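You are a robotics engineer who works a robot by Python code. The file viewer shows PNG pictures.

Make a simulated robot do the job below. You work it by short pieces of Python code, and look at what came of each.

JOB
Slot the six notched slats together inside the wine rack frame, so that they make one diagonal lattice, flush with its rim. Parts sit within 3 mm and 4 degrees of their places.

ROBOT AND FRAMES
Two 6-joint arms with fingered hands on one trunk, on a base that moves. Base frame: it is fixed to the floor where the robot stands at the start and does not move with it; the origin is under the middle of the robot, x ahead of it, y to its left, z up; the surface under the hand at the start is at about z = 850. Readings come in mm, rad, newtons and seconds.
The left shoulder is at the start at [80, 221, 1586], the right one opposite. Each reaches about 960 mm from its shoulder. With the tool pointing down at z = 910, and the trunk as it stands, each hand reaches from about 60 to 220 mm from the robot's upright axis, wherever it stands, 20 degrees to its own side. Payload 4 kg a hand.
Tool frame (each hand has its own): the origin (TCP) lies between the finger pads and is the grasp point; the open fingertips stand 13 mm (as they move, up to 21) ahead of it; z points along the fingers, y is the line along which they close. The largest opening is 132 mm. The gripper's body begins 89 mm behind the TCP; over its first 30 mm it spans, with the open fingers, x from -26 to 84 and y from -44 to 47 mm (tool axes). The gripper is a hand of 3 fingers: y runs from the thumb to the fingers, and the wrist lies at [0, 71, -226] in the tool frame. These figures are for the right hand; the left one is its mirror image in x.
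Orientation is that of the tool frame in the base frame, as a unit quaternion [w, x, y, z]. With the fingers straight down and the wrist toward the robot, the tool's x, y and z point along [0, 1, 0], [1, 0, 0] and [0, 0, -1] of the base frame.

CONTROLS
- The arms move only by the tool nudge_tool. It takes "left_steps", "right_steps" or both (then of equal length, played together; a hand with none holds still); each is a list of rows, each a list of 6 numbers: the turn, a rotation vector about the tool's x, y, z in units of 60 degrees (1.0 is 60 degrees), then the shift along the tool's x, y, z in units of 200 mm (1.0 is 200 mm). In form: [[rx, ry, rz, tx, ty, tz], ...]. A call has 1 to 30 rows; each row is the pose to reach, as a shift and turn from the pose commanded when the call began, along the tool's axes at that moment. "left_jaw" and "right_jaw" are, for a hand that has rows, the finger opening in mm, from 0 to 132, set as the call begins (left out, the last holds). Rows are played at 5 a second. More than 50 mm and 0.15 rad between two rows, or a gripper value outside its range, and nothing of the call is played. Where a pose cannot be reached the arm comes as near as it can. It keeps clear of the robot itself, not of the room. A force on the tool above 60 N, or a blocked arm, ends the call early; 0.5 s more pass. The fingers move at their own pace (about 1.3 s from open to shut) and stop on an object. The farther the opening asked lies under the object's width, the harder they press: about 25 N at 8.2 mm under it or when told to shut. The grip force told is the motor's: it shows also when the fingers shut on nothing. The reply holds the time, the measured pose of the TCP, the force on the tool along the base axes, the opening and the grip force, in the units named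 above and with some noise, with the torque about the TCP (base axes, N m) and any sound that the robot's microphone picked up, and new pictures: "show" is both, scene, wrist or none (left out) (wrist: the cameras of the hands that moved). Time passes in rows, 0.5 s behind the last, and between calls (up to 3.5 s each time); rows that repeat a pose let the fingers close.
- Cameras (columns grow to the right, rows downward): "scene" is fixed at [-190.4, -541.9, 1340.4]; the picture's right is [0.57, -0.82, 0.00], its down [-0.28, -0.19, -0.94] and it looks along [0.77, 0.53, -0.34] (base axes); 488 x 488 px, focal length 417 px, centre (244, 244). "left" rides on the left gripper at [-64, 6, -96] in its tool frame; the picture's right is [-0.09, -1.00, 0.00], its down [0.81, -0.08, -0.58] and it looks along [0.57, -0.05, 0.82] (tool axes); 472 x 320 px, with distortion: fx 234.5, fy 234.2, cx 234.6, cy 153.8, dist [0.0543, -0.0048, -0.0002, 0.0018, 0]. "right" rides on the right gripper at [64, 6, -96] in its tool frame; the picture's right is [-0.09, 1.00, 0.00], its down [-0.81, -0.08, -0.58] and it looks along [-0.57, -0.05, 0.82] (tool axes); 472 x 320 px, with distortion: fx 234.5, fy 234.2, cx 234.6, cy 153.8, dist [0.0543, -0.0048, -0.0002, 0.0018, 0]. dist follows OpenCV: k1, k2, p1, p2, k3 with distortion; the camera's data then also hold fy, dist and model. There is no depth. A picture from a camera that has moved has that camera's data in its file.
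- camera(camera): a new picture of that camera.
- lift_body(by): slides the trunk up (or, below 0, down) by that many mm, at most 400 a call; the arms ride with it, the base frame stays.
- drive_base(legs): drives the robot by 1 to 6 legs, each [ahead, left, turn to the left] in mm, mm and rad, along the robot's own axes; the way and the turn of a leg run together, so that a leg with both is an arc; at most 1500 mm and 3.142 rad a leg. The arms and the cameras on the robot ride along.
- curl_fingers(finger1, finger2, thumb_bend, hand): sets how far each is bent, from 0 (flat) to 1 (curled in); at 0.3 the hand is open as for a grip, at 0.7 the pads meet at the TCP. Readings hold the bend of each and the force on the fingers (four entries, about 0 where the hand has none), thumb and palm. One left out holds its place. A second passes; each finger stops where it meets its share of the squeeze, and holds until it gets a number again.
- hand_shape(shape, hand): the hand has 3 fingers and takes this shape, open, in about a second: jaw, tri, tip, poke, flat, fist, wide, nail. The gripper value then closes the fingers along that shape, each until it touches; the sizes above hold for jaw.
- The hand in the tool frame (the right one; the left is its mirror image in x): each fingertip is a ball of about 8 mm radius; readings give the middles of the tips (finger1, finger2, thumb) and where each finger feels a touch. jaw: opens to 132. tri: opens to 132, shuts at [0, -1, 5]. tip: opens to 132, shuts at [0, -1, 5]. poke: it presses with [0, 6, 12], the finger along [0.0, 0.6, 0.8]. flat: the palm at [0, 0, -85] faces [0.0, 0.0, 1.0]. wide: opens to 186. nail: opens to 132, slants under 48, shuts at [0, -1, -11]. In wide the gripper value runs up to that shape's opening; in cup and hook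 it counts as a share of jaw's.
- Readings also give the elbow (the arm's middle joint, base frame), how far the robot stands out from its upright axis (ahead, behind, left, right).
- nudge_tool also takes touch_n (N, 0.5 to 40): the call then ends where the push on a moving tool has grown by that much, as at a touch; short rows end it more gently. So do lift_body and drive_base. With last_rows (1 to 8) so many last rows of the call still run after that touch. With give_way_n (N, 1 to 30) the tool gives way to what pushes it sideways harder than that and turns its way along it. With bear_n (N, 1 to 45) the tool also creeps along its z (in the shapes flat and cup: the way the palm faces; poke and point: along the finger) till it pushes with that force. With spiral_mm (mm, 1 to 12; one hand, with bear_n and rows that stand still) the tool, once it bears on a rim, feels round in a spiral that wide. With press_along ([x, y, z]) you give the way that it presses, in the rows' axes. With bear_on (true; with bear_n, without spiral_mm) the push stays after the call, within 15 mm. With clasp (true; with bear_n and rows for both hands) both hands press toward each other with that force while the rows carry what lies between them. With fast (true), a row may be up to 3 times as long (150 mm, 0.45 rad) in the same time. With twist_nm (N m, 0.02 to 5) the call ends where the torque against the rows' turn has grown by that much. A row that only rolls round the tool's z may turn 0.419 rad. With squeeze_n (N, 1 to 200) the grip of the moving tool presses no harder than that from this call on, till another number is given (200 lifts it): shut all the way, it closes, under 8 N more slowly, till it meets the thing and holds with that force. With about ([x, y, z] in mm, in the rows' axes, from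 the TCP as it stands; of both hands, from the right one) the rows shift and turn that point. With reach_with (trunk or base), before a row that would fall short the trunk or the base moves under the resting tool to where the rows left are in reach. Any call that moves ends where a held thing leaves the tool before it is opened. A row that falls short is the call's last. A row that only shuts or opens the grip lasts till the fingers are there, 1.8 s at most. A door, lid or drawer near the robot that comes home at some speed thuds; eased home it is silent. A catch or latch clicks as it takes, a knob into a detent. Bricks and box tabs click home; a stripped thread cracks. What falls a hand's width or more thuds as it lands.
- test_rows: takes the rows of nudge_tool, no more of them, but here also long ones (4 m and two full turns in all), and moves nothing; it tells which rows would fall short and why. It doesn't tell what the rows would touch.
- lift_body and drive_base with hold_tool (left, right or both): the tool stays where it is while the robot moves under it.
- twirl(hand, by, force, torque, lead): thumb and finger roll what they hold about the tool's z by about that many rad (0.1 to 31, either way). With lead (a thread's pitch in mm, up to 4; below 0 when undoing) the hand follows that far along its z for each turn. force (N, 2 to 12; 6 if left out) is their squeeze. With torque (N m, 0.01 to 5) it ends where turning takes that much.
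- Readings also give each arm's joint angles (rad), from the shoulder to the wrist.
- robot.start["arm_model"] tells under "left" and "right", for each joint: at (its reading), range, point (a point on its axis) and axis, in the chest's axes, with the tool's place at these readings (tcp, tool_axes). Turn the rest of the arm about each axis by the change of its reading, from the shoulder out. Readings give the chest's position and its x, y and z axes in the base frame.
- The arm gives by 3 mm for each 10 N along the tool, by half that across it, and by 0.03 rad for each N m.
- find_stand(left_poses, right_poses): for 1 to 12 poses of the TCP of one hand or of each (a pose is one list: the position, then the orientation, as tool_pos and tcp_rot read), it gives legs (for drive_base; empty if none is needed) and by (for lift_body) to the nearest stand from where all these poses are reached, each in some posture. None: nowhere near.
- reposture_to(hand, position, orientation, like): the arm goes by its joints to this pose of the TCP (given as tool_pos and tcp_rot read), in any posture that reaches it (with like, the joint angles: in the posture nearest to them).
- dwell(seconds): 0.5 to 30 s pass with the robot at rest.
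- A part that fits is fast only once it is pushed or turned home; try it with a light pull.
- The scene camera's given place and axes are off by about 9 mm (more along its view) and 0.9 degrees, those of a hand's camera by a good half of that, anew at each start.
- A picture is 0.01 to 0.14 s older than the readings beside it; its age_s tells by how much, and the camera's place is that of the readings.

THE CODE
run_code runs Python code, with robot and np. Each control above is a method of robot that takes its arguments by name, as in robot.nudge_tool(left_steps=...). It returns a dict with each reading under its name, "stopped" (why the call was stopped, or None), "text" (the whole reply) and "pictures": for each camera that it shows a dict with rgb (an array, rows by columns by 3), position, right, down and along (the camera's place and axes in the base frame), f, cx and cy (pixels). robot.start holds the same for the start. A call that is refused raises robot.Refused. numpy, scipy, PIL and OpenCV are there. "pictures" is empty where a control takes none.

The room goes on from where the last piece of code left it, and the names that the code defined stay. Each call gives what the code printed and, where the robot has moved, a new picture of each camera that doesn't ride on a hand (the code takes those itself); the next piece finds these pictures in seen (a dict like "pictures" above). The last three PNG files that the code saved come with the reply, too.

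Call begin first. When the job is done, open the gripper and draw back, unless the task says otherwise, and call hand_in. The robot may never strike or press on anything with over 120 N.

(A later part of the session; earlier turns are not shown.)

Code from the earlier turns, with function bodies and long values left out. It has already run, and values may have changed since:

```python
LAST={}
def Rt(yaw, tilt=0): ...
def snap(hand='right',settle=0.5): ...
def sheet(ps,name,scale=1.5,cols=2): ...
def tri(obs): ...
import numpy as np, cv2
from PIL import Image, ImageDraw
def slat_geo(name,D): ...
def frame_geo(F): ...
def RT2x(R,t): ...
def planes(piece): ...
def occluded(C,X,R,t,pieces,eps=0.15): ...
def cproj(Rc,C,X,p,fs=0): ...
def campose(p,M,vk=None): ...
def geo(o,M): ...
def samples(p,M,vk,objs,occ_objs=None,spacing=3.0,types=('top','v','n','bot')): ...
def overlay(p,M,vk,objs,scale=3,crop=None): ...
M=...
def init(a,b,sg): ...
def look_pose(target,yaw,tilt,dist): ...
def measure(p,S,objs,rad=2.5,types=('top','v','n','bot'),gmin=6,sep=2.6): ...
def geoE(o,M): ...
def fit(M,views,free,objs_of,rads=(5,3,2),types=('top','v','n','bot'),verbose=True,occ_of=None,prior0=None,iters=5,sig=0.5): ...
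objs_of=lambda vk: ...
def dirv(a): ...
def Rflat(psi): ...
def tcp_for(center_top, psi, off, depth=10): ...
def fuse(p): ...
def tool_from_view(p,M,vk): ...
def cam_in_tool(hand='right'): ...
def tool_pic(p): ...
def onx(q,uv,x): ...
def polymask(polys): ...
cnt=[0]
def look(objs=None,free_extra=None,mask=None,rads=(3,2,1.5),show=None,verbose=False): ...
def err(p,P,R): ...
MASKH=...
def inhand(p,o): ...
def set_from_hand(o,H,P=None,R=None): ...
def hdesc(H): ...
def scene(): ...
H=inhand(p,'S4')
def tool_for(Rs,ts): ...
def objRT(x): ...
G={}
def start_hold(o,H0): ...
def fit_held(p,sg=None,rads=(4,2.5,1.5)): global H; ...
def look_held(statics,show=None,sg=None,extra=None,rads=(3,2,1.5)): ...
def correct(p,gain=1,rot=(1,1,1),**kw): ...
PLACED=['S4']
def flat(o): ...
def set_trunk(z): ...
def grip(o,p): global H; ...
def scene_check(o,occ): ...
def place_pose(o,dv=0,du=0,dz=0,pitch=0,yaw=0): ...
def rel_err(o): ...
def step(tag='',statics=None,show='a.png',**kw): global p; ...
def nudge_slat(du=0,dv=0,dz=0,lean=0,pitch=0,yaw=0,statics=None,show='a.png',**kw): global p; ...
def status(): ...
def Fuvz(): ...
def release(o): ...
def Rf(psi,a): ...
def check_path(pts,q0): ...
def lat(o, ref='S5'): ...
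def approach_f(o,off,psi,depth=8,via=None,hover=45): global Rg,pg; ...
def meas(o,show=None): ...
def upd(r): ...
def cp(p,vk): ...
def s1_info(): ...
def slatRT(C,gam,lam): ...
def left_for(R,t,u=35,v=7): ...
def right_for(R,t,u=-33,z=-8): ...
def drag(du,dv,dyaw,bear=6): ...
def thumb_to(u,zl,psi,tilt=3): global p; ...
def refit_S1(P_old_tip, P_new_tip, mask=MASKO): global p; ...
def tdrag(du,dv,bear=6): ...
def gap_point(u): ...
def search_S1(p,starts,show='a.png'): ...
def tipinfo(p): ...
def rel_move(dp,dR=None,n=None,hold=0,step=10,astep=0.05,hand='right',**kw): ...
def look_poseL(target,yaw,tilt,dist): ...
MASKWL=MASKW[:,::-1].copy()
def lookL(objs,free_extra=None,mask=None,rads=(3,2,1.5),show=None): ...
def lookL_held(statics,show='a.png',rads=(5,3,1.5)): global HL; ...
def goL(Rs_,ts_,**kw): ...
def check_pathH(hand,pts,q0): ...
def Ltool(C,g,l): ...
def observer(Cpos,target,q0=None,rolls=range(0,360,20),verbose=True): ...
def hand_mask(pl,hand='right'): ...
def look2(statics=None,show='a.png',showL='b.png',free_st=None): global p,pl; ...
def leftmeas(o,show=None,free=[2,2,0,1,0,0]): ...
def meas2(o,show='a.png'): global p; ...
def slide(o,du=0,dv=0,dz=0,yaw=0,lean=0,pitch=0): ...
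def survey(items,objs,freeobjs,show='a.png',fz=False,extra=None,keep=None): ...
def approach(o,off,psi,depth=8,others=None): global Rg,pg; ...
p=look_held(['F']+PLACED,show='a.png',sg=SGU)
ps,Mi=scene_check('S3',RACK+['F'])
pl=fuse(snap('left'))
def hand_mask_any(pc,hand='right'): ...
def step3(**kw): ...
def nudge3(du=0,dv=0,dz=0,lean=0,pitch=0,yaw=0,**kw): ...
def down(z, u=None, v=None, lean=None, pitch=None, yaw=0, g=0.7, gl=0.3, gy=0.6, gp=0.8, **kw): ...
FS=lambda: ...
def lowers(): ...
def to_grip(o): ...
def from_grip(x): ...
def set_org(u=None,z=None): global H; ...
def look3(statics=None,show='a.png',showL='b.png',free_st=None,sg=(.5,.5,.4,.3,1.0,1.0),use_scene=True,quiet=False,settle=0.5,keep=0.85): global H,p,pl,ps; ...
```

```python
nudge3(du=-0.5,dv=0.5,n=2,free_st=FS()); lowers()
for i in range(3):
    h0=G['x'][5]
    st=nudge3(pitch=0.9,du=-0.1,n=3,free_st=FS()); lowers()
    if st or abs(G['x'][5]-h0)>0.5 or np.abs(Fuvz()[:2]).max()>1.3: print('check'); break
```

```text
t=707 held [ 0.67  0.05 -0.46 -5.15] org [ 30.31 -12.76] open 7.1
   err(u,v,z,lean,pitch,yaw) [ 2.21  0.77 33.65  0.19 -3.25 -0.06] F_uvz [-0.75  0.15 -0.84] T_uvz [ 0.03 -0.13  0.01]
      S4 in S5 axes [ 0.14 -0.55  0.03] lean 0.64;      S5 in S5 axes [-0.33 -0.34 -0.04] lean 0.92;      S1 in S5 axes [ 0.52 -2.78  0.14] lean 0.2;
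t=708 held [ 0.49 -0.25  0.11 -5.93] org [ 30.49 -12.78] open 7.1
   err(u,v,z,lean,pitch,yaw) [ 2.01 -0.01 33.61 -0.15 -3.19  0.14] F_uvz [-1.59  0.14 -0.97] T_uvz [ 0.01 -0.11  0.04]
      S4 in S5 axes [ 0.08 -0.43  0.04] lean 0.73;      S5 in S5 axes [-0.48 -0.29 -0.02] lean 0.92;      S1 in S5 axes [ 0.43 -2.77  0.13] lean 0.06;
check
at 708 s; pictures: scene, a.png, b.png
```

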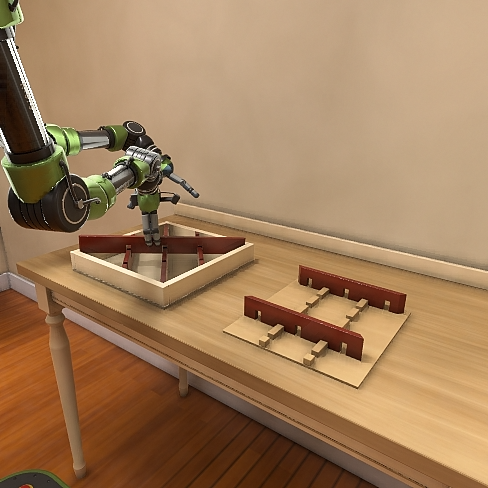

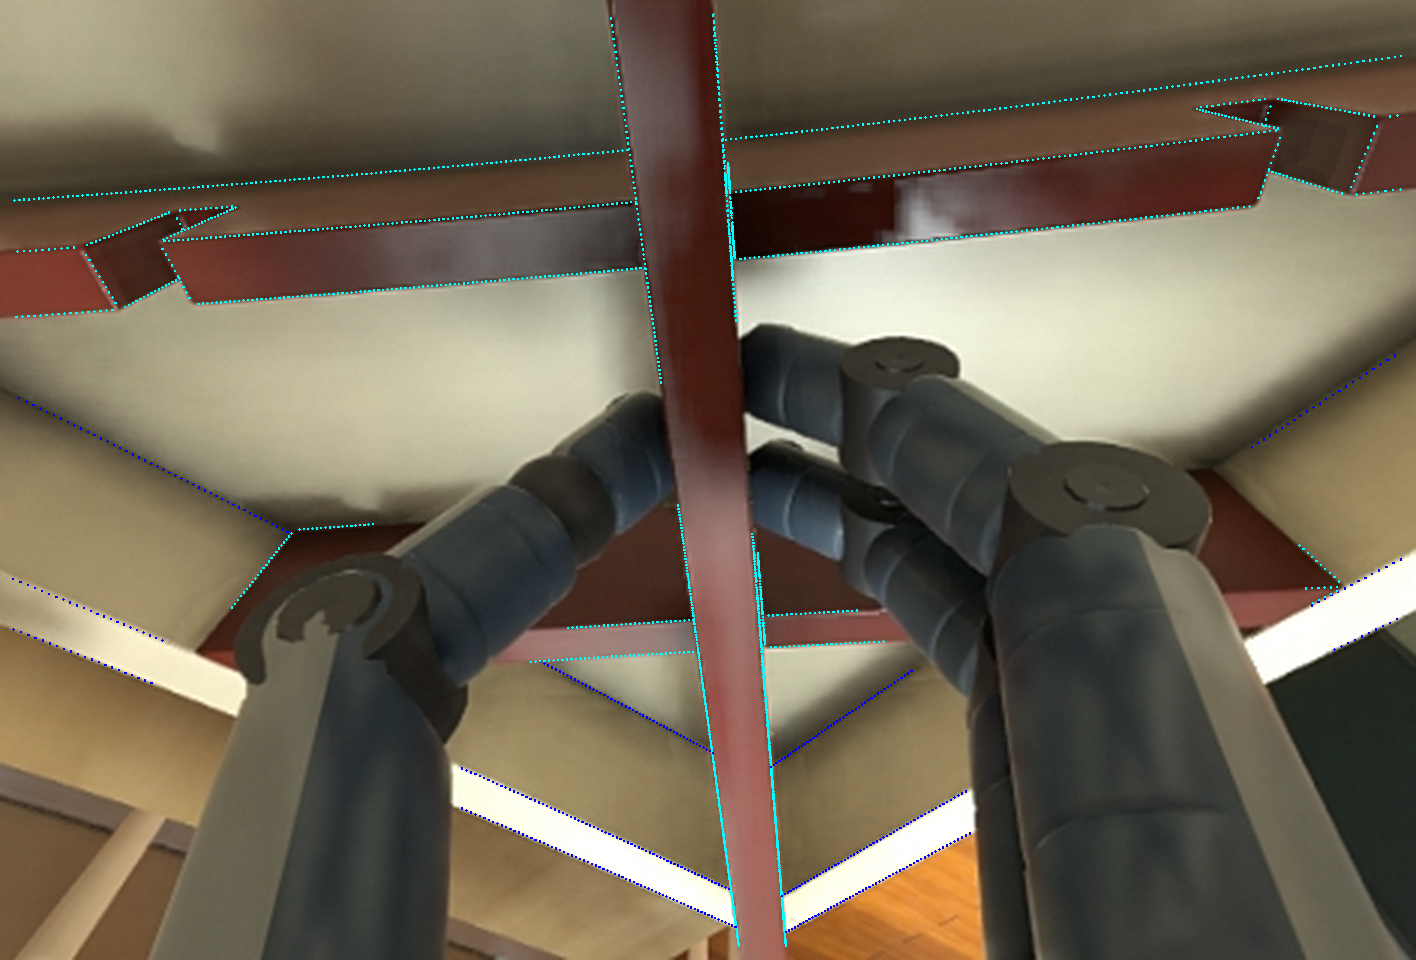

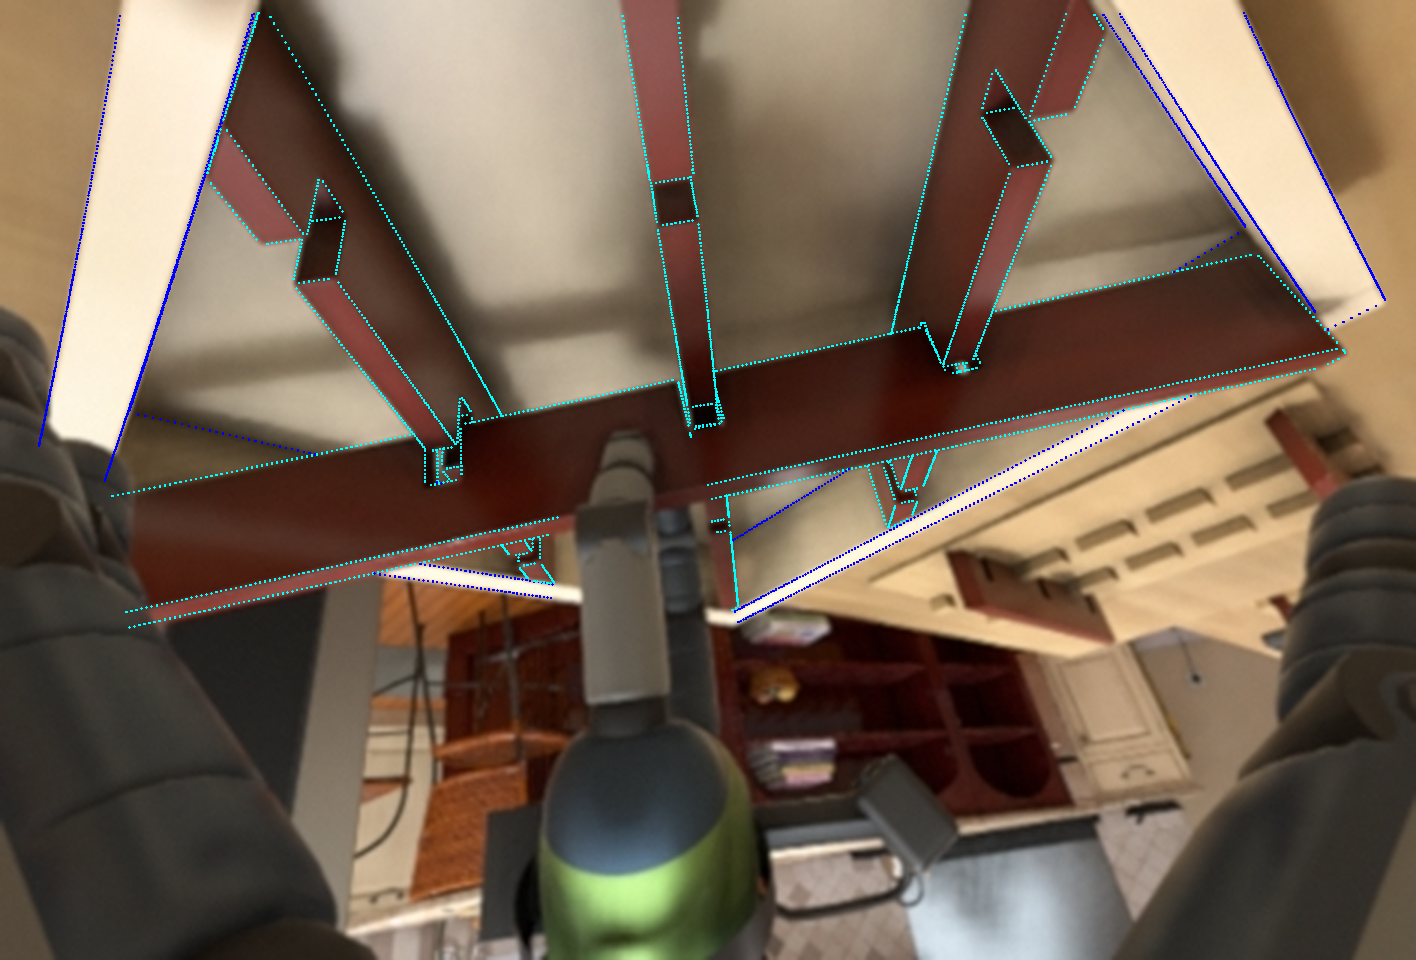

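```python
for i in range(3):
    st=nudge3(du=-0.8,n=2,free_st=FS()); lowers()
    if st or Fuvz()[0]>0.1: break
```

```text
t=710 held [ 0.66 -0.22 -0.04 -3.74] org [ 30.92 -12.88] open 7.0
   err(u,v,z,lean,pitch,yaw) [-0.83  0.37 35.25  0.01 -0.9   0.09] F_uvz [-0.38  0.06 -1.18] T_uvz [ 0.03 -0.06 -0.01]
      S4 in S5 axes [ 0.13 -0.43  0.02] lean 0.78;      S5 in S5 axes [-0.52 -0.43 -0.03] lean 0.81;      S1 in S5 axes [ 0.44 -2.7   0.12] lean -0.05;
t=711 held [ 0.61 -0.2   0.07 -3.79] org [ 30.85 -12.84] open 7.0
   err(u,v,z,lean,pitch,yaw) [-1.26  0.58 35.59 -0.14 -0.93  0.06] F_uvz [ 0.63 -0.05 -1.05] T_uvz [-0.03 -0.09  0.02]
      S4 in S5 axes [ 0.17 -0.43  0.04] lean 0.77;      S5 in S5 axes [-0.48 -0.43 -0.03] lean 0.83;      S1 in S5 axes [ 0.41 -2.65  0.13] lean -0.13;
at 711 s; pictures: scene, a.png, b.png
```

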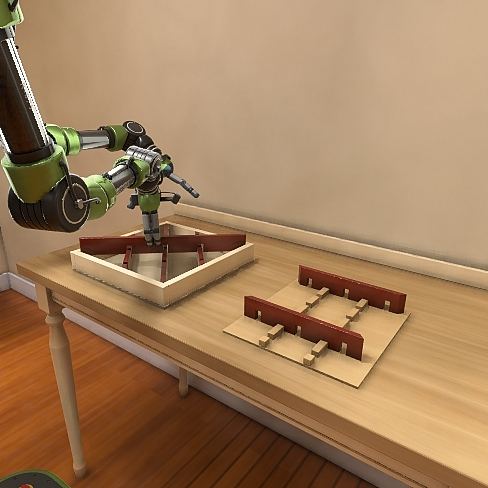

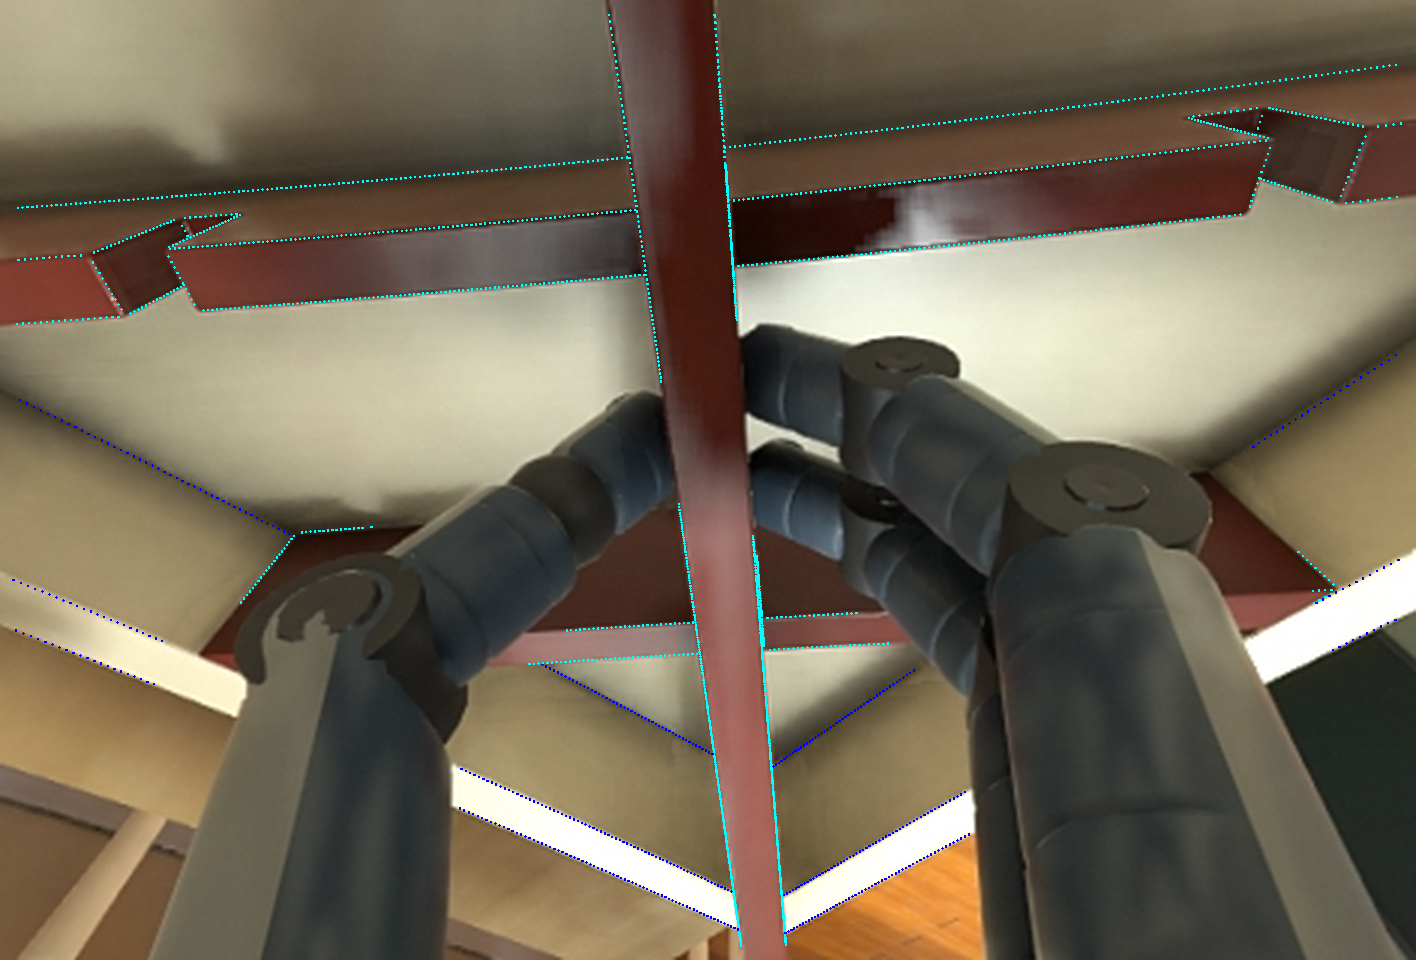

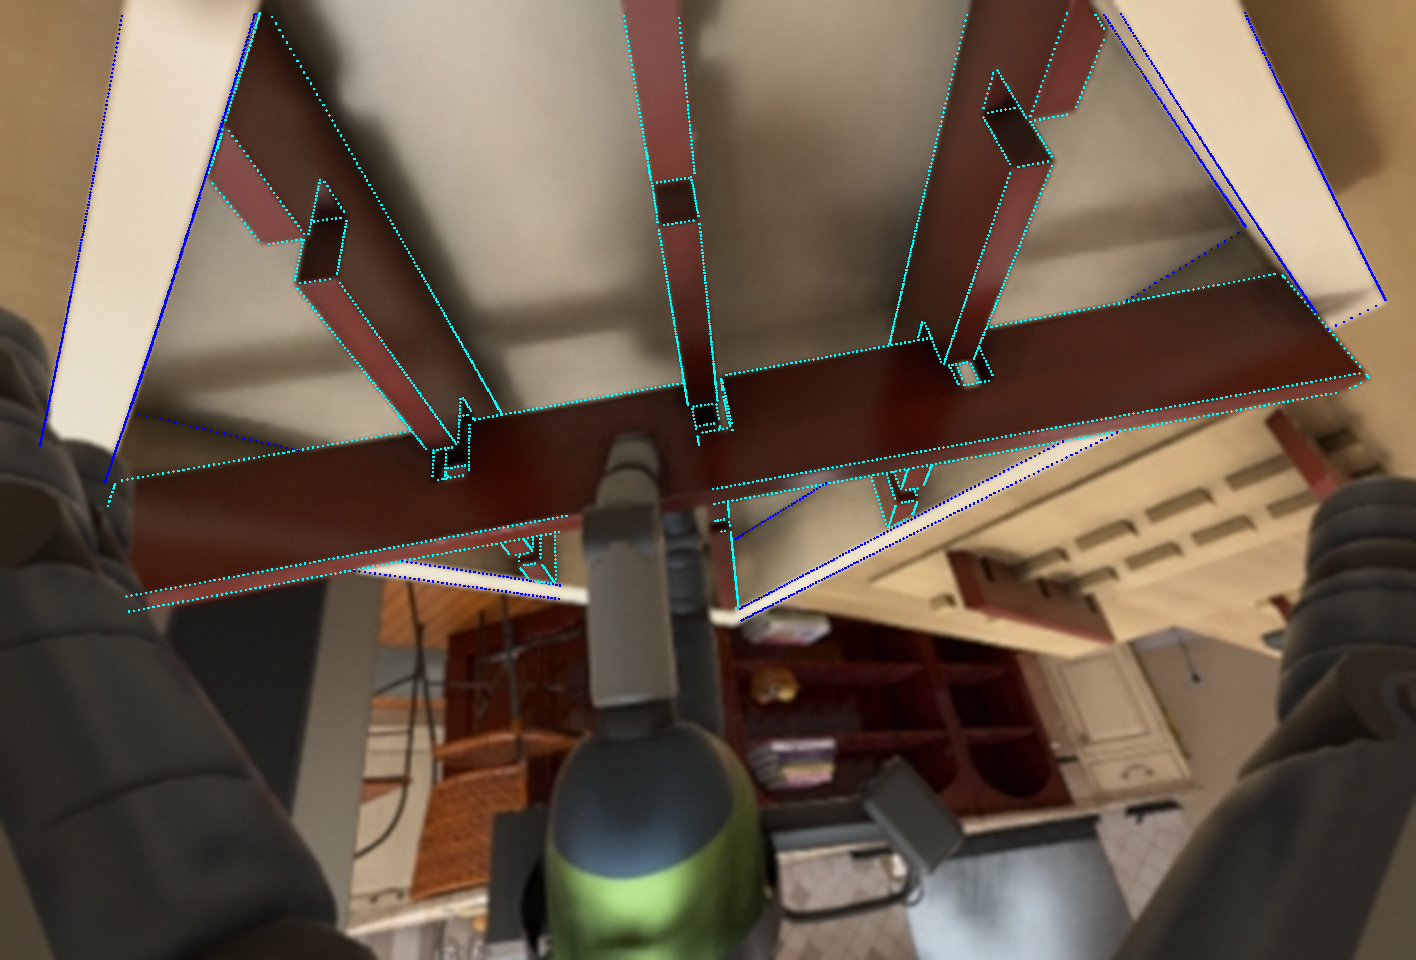

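```python
FS=lambda: {o:[.3,.3,0,.1,0.3,0] for o in PLACED}
def cross():
    e=rel_err(G['o']); s=np.sin(np.radians(e[4])); L=231.7 if G['o']=='S3' else 137.7
    print('      z at -end,-100,0,+100,+end:',np.round([e[2]-a*s for a in(-L,-100,0,100,L)],1))
for z,pt,u in ((35.6,-1.8,0.5),(35.2,-2.7,1.4),(34.2,-3.4,2.2)):
    st=down(z,u,None,pitch=pt,yaw=None,g=0.9,gp=0.9,free_st=FS(),n=3); lowers(); cross()
    if st or np.abs(Fuvz()[:2]).max()>1.3: print('check'); break
```

```text
t=712 held [ 0.59 -0.25  0.06 -3.66] org [ 30.98 -12.77] open 7.0
   err(u,v,z,lean,pitch,yaw) [-0.42  0.58 35.   -0.18 -1.44  0.08] F_uvz [ 0.    0.16 -1.53] T_uvz [ 0.02 -0.06  0.  ]
      S4 in S5 axes [ 0.15 -0.44  0.04] lean 0.78;      S5 in S5 axes [-0.37 -0.36 -0.04] lean 0.91;      S1 in S5 axes [ 0.4  -2.68  0.11] lean -0.13;
      z at -end,-100,0,+100,+end: [29.2 32.5 35.  37.5 40.8]
t=714 held [ 0.54 -0.2   0.15 -3.37] org [ 31.3  -12.79] open 7.3
   err(u,v,z,lean,pitch,yaw) [ 0.37  0.44 35.89 -0.3  -2.21  0.01] F_uvz [-0.27 -0.04 -1.39] T_uvz [-0.03 -0.07 -0.05]
      S4 in S5 axes [ 0.15 -0.41  0.04] lean 0.79;      S5 in S5 axes [-0.34 -0.42 -0.06] lean 0.92;      S1 in S5 axes [ 0.43 -2.69  0.1 ] lean -0.14;
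      z at -end,-100,0,+100,+end: [27.  32.  35.9 39.7 44.8]
STOP: stopped in row 3 (right hand): the force on the tool changed by as much as was asked; the commanded pose now lies on the row's line, as far along as the tool got
t=716 held [ 0.52 -0.31  0.13 -2.56] org [ 31.02 -12.86] open 7.3
   err(u,v,z,lean,pitch,yaw) [ 0.78  0.02 34.96 -0.3  -2.4   0.1 ] F_uvz [-1.86 -0.01 -1.29] T_uvz [0.02 0.01 0.03]
      S4 in S5 axes [ 0.13 -0.44  0.04] lean 0.79;      S5 in S5 axes [-0.45 -0.38 -0.04] lean 0.96;      S1 in S5 axes [ 0.44 -2.67  0.11] lean -0.14;
      z at -end,-100,0,+100,+end: [25.2 30.8 35.  39.2 44.7]
check
at 716 s; pictures: scene, a.png, b.png
```

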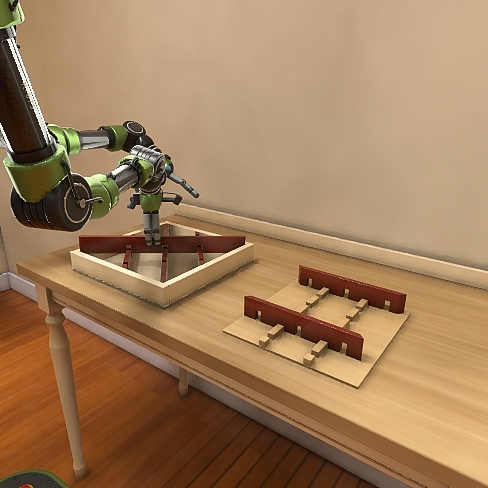

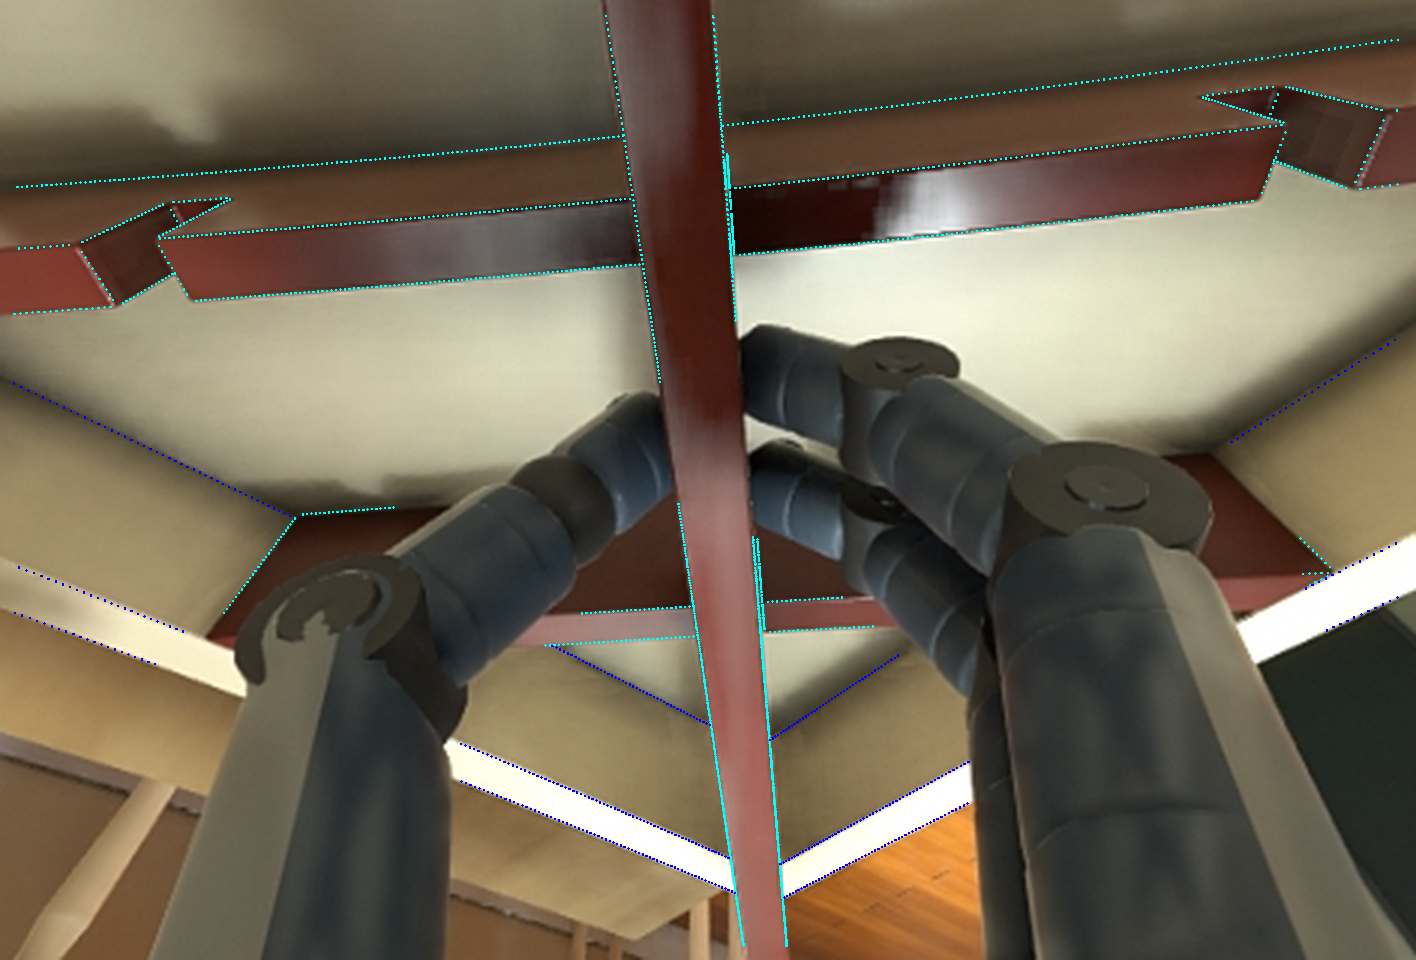

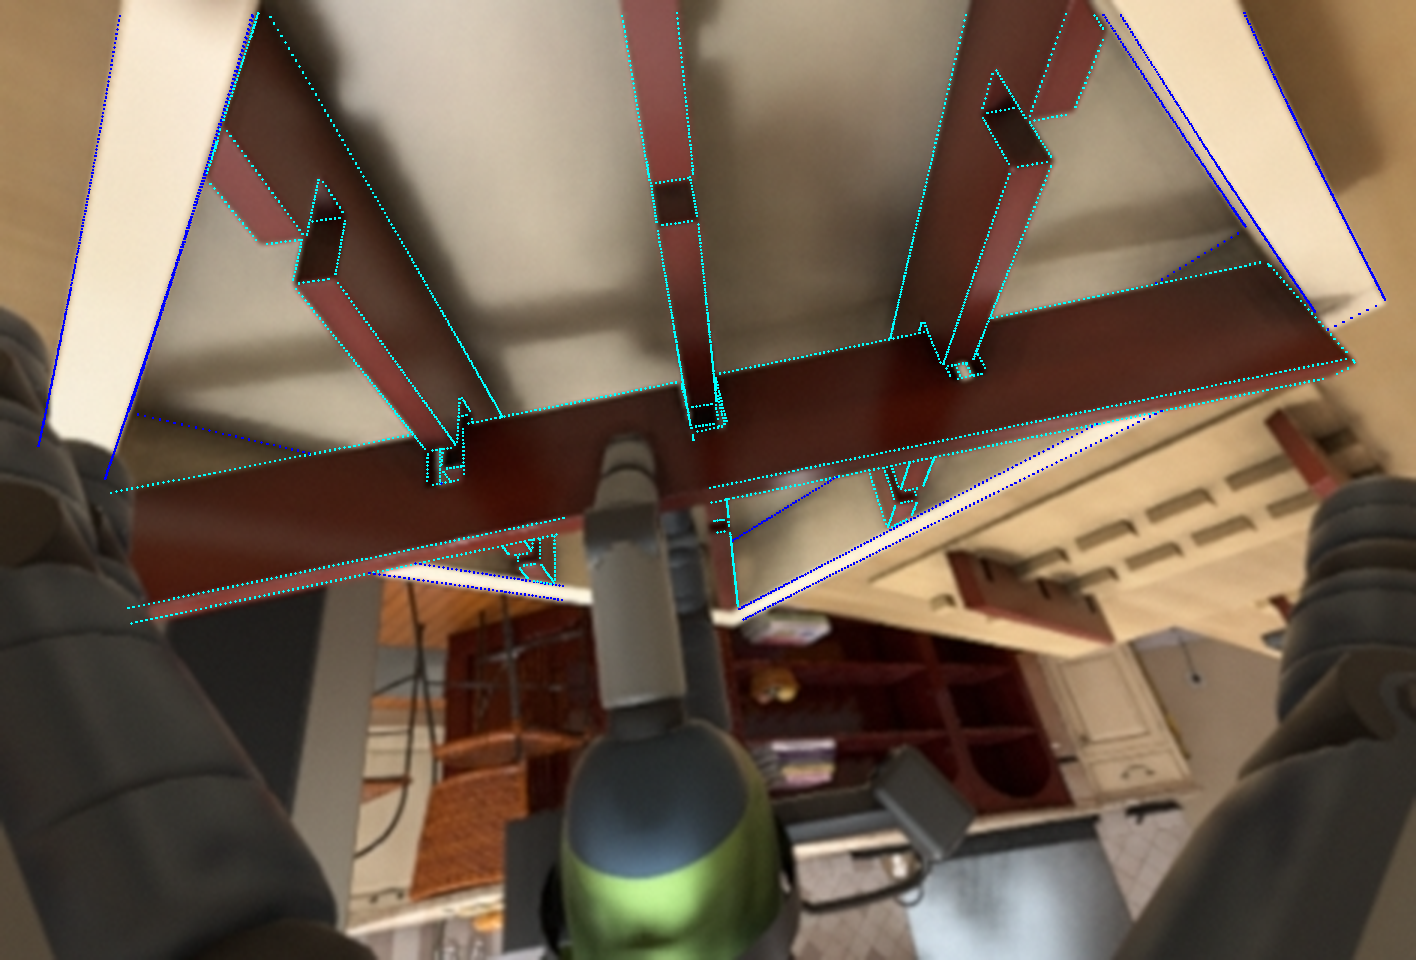

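```python
st=nudge3(du=-0.7,n=2,free_st=FS()); lowers(); cross()
st=down(41,None,None,pitch=None,yaw=None,free_st=FS()); lowers(); cross()
```

```text
t=717 held [ 0.35 -0.42 -0.15 -2.51] org [ 30.51 -12.94] open 7.3
   err(u,v,z,lean,pitch,yaw) [ 1.24  0.03 35.01 -0.02 -2.37  0.21] F_uvz [-2.47 -0.08 -1.28] T_uvz [-0.02  0.01 -0.02]
      S4 in S5 axes [ 0.12 -0.42  0.03] lean 0.8;      S5 in S5 axes [-0.46 -0.33 -0.04] lean 1.02;      S1 in S5 axes [ 0.42 -2.7   0.11] lean -0.13;
      z at -end,-100,0,+100,+end: [25.4 30.9 35.  39.1 44.6]
t=719 held [ 0.5  -0.3   0.11 -3.25] org [ 30.9  -12.81] open 7.3
   err(u,v,z,lean,pitch,yaw) [ 1.41 -0.28 40.98 -0.28 -3.16  0.07] F_uvz [ 0.2   0.22 -1.66] T_uvz [-0.01 -0.08 -0.02]
      S4 in S5 axes [ 0.1  -0.4   0.04] lean 0.81;      S5 in S5 axes [-0.4  -0.29 -0.04] lean 1.05;      S1 in S5 axes [ 0.28 -2.61  0.09] lean -0.17;
      z at -end,-100,0,+100,+end: [28.2 35.5 41.  46.5 53.8]
at 719 s; pictures: scene, a.png, b.png
```

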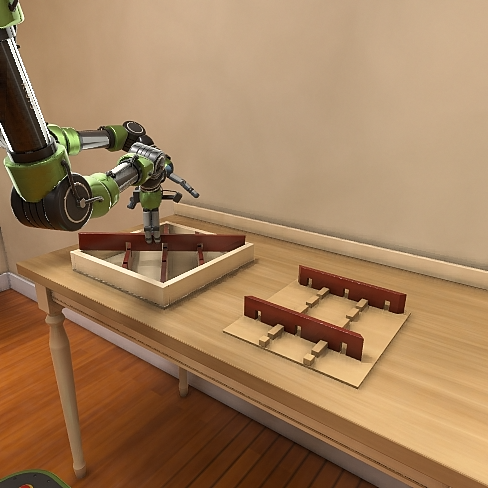

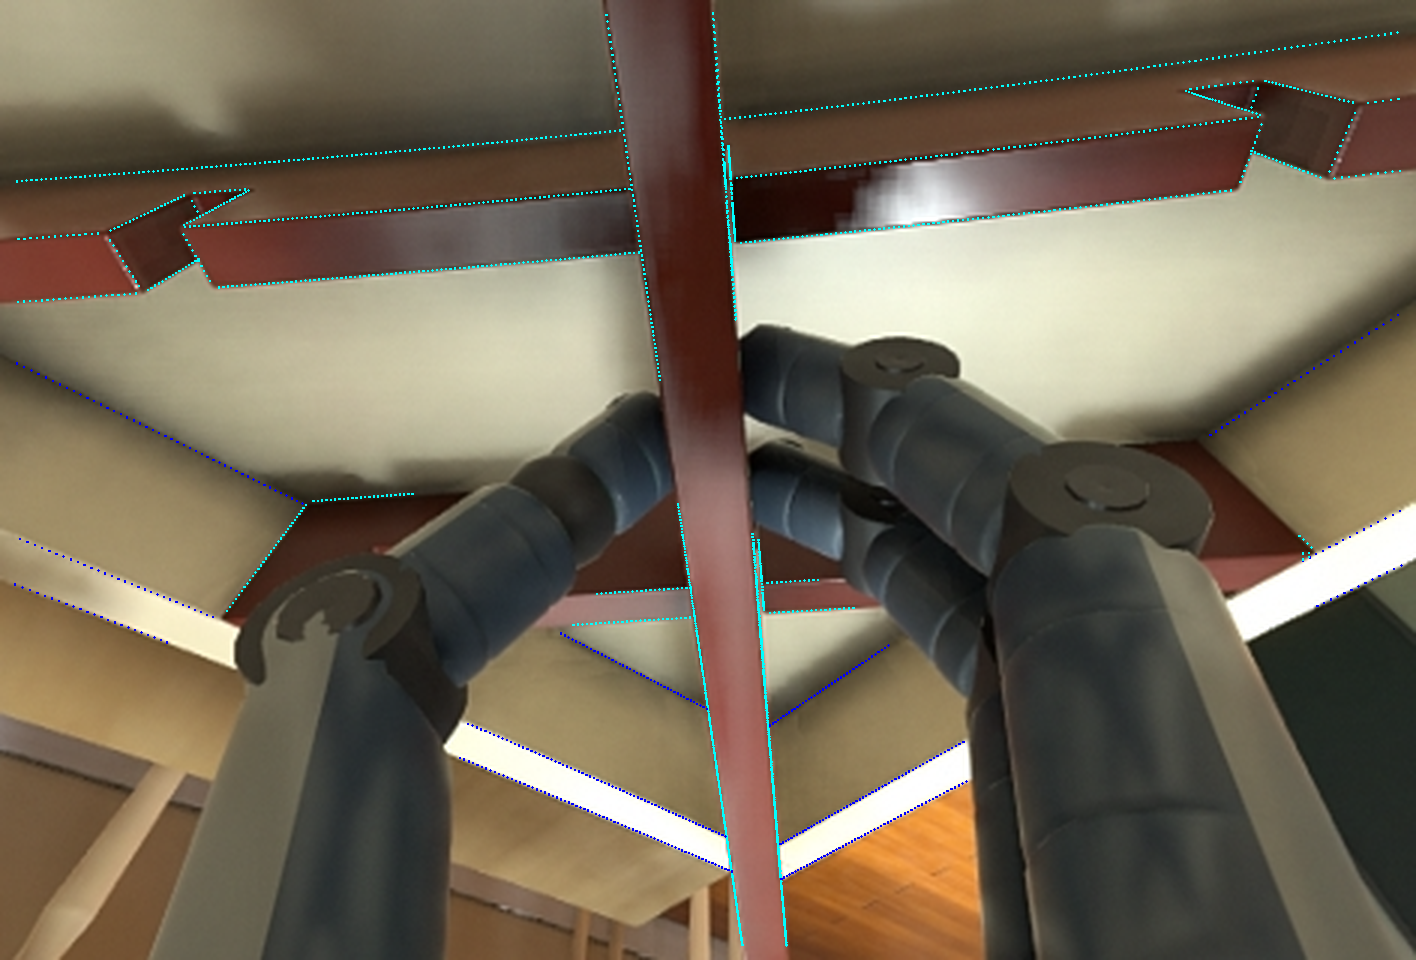

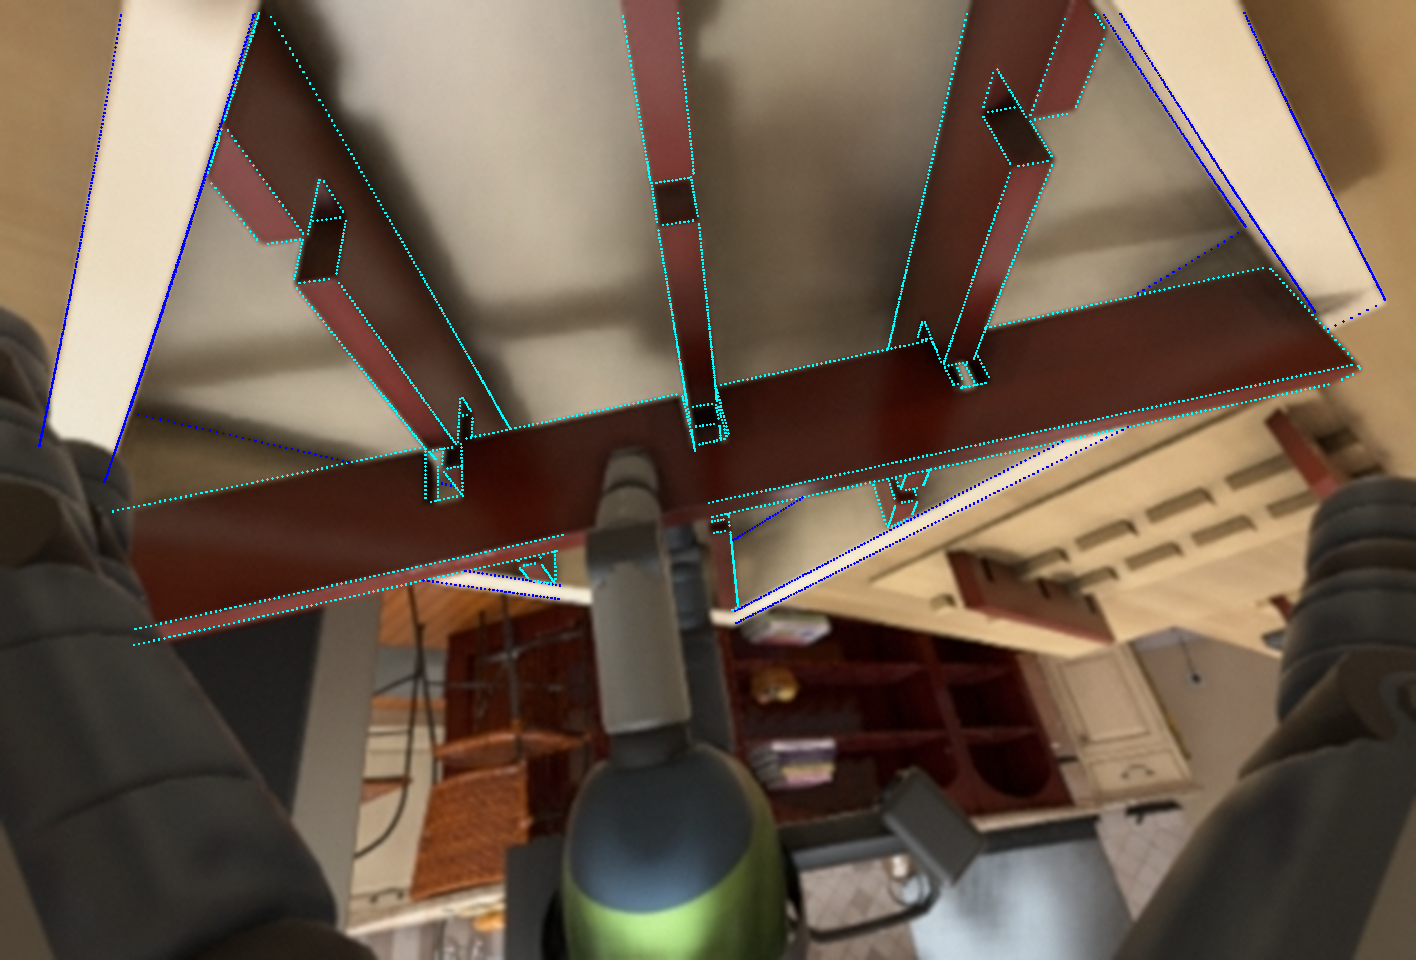

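```python
for z,pt,u in ((39,-4.0,2.2),(36.3,-4.9,2.4)):
    st=down(z,u,0.0,pitch=pt,yaw=None,g=0.8,gp=0.9,free_st=FS(),n=3); lowers(); cross()
    if st or np.abs(Fuvz()[:2]).max()>1.3: print('check'); break
```

```text
t=720 held [ 0.51 -0.38  0.17 -3.17] org [ 30.99 -12.82] open 7.3
   err(u,v,z,lean,pitch,yaw) [ 1.59 -0.12 38.99 -0.35 -3.69  0.13] F_uvz [-0.23  0.07 -1.84] T_uvz [ 0.   -0.03 -0.03]
      S4 in S5 axes [ 0.09 -0.41  0.05] lean 0.81;      S5 in S5 axes [-0.35 -0.25 -0.05] lean 1.13;      S1 in S5 axes [ 0.23 -2.59  0.09] lean -0.18;
      z at -end,-100,0,+100,+end: [24.1 32.6 39.  45.4 53.9]
t=722 held [ 0.7  -0.43  0.14 -3.13] org [ 30.35 -12.82] open 7.4
   err(u,v,z,lean,pitch,yaw) [ 3.06 -0.03 36.33 -0.35 -4.72  0.13] F_uvz [-0.11  0.09 -1.68] T_uvz [-0.01 -0.01 -0.03]
      S4 in S5 axes [ 0.02 -0.34  0.04] lean 0.83;      S5 in S5 axes [-0.39 -0.15 -0.08] lean 1.18;      S1 in S5 axes [ 0.2 -2.6  0.1] lean -0.14;
      z at -end,-100,0,+100,+end: [17.3 28.1 36.3 44.6 55.4]
at 722 s; pictures: scene, a.png, b.png
```

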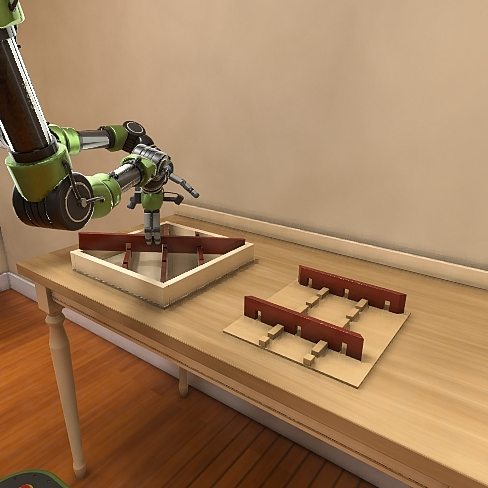

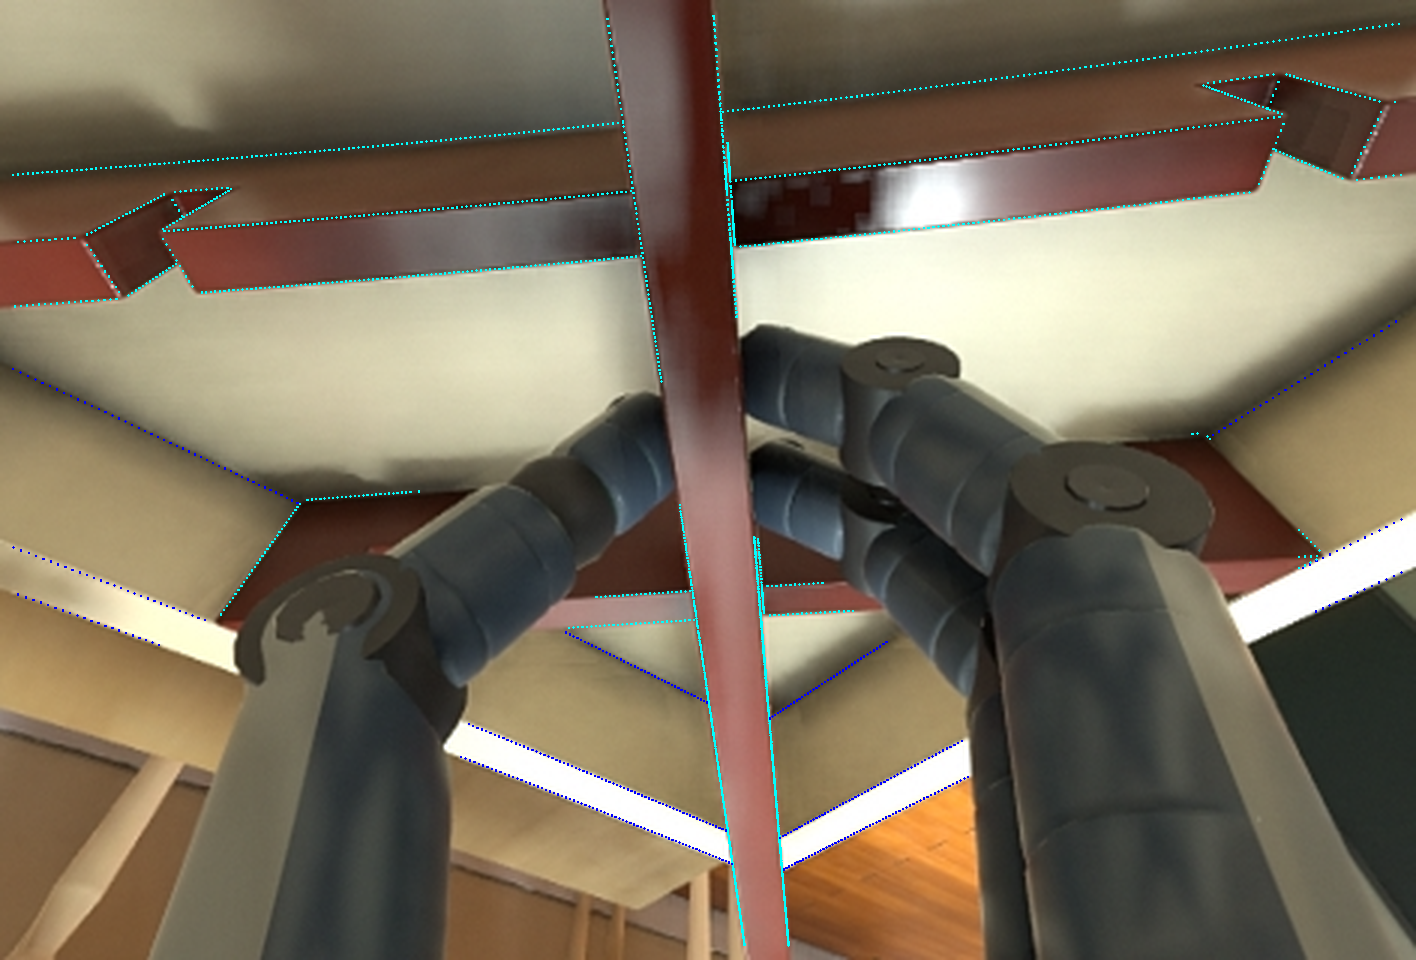

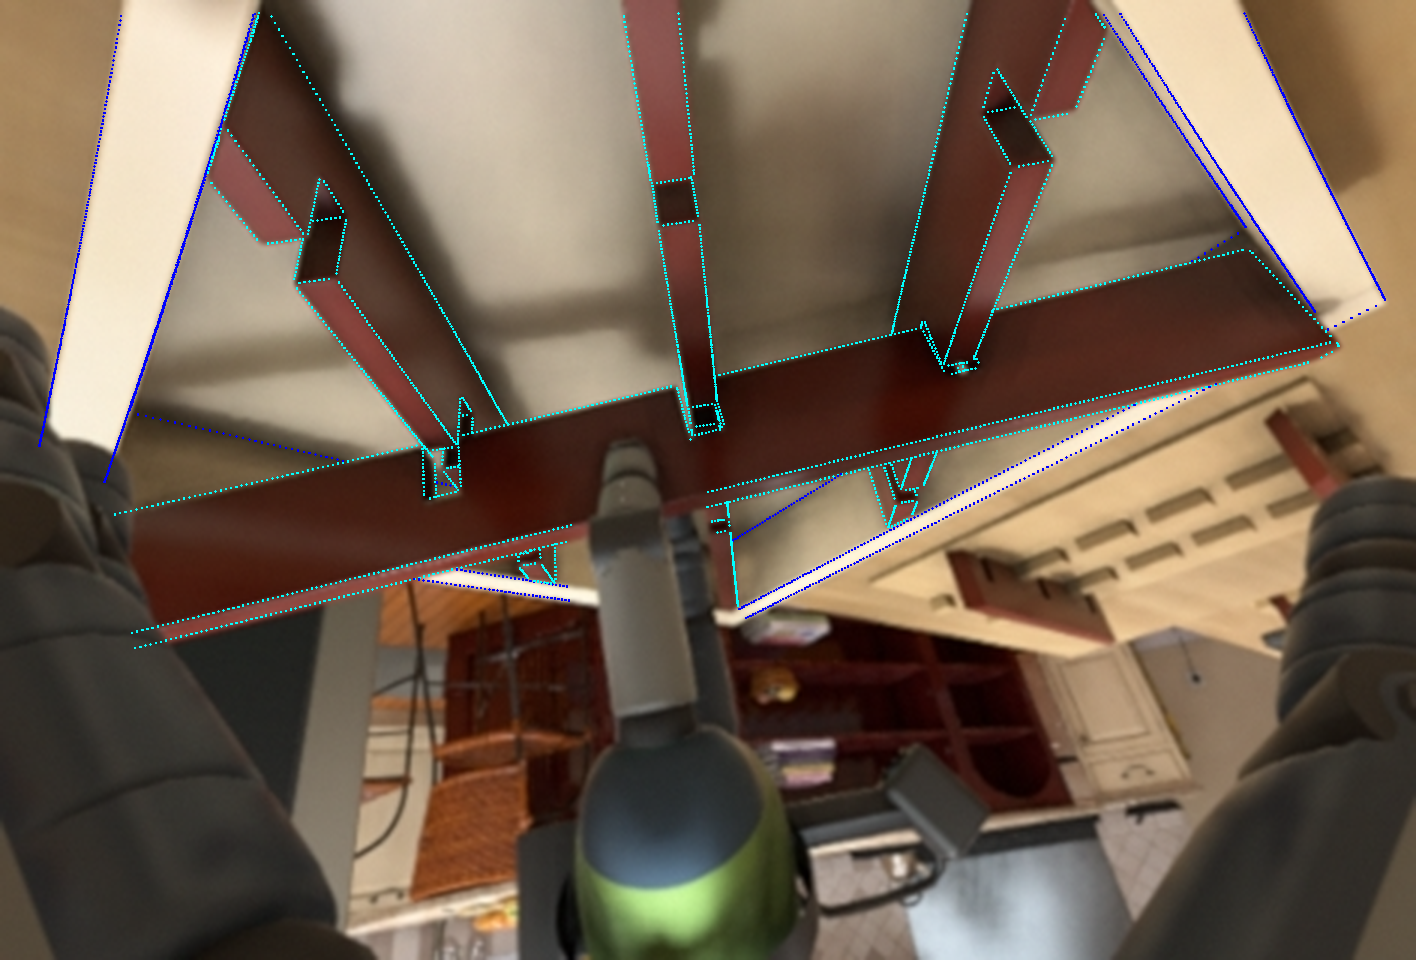

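```python
for z in (33.8,31.3):
    h0=G['x'][5]
    st=down(z,2.35,None,pitch=None,yaw=None,g=0.6,free_st=FS(),n=3); lowers(); cross()
    if st or np.abs(Fuvz()[:2]).max()>1.3 or abs(G['x'][5]-h0)>0.4: print('check'); break
```

```text
t=723 held [ 0.68 -0.48  0.1  -3.23] org [ 30.64 -12.88] open 7.4
   err(u,v,z,lean,pitch,yaw) [ 2.16  0.19 33.97 -0.31 -4.82  0.21] F_uvz [-0.06 -0.02 -1.53] T_uvz [-0.06 -0.02 -0.03]
      S4 in S5 axes [ 0.06 -0.41  0.05] lean 0.78;      S5 in S5 axes [-0.37 -0.2  -0.05] lean 1.18;      S1 in S5 axes [ 0.2  -2.61  0.11] lean -0.12;
      z at -end,-100,0,+100,+end: [14.5 25.6 34.  42.4 53.4]
t=724 held [ 0.72 -0.47  0.12 -3.32] org [ 30.58 -12.87] open 7.5
   err(u,v,z,lean,pitch,yaw) [ 2.3   0.15 31.06 -0.29 -4.9   0.23] F_uvz [-0.24 -0.23 -1.54] T_uvz [ 0.   -0.04 -0.02]
      S4 in S5 axes [ 0.03 -0.4   0.05] lean 0.76;      S5 in S5 axes [-0.42 -0.15 -0.04] lean 1.22;      S1 in S5 axes [ 0.17 -2.61  0.12] lean -0.11;
      z at -end,-100,0,+100,+end: [11.3 22.5 31.1 39.6 50.9]
at 724 s; pictures: scene, a.png, b.png
```

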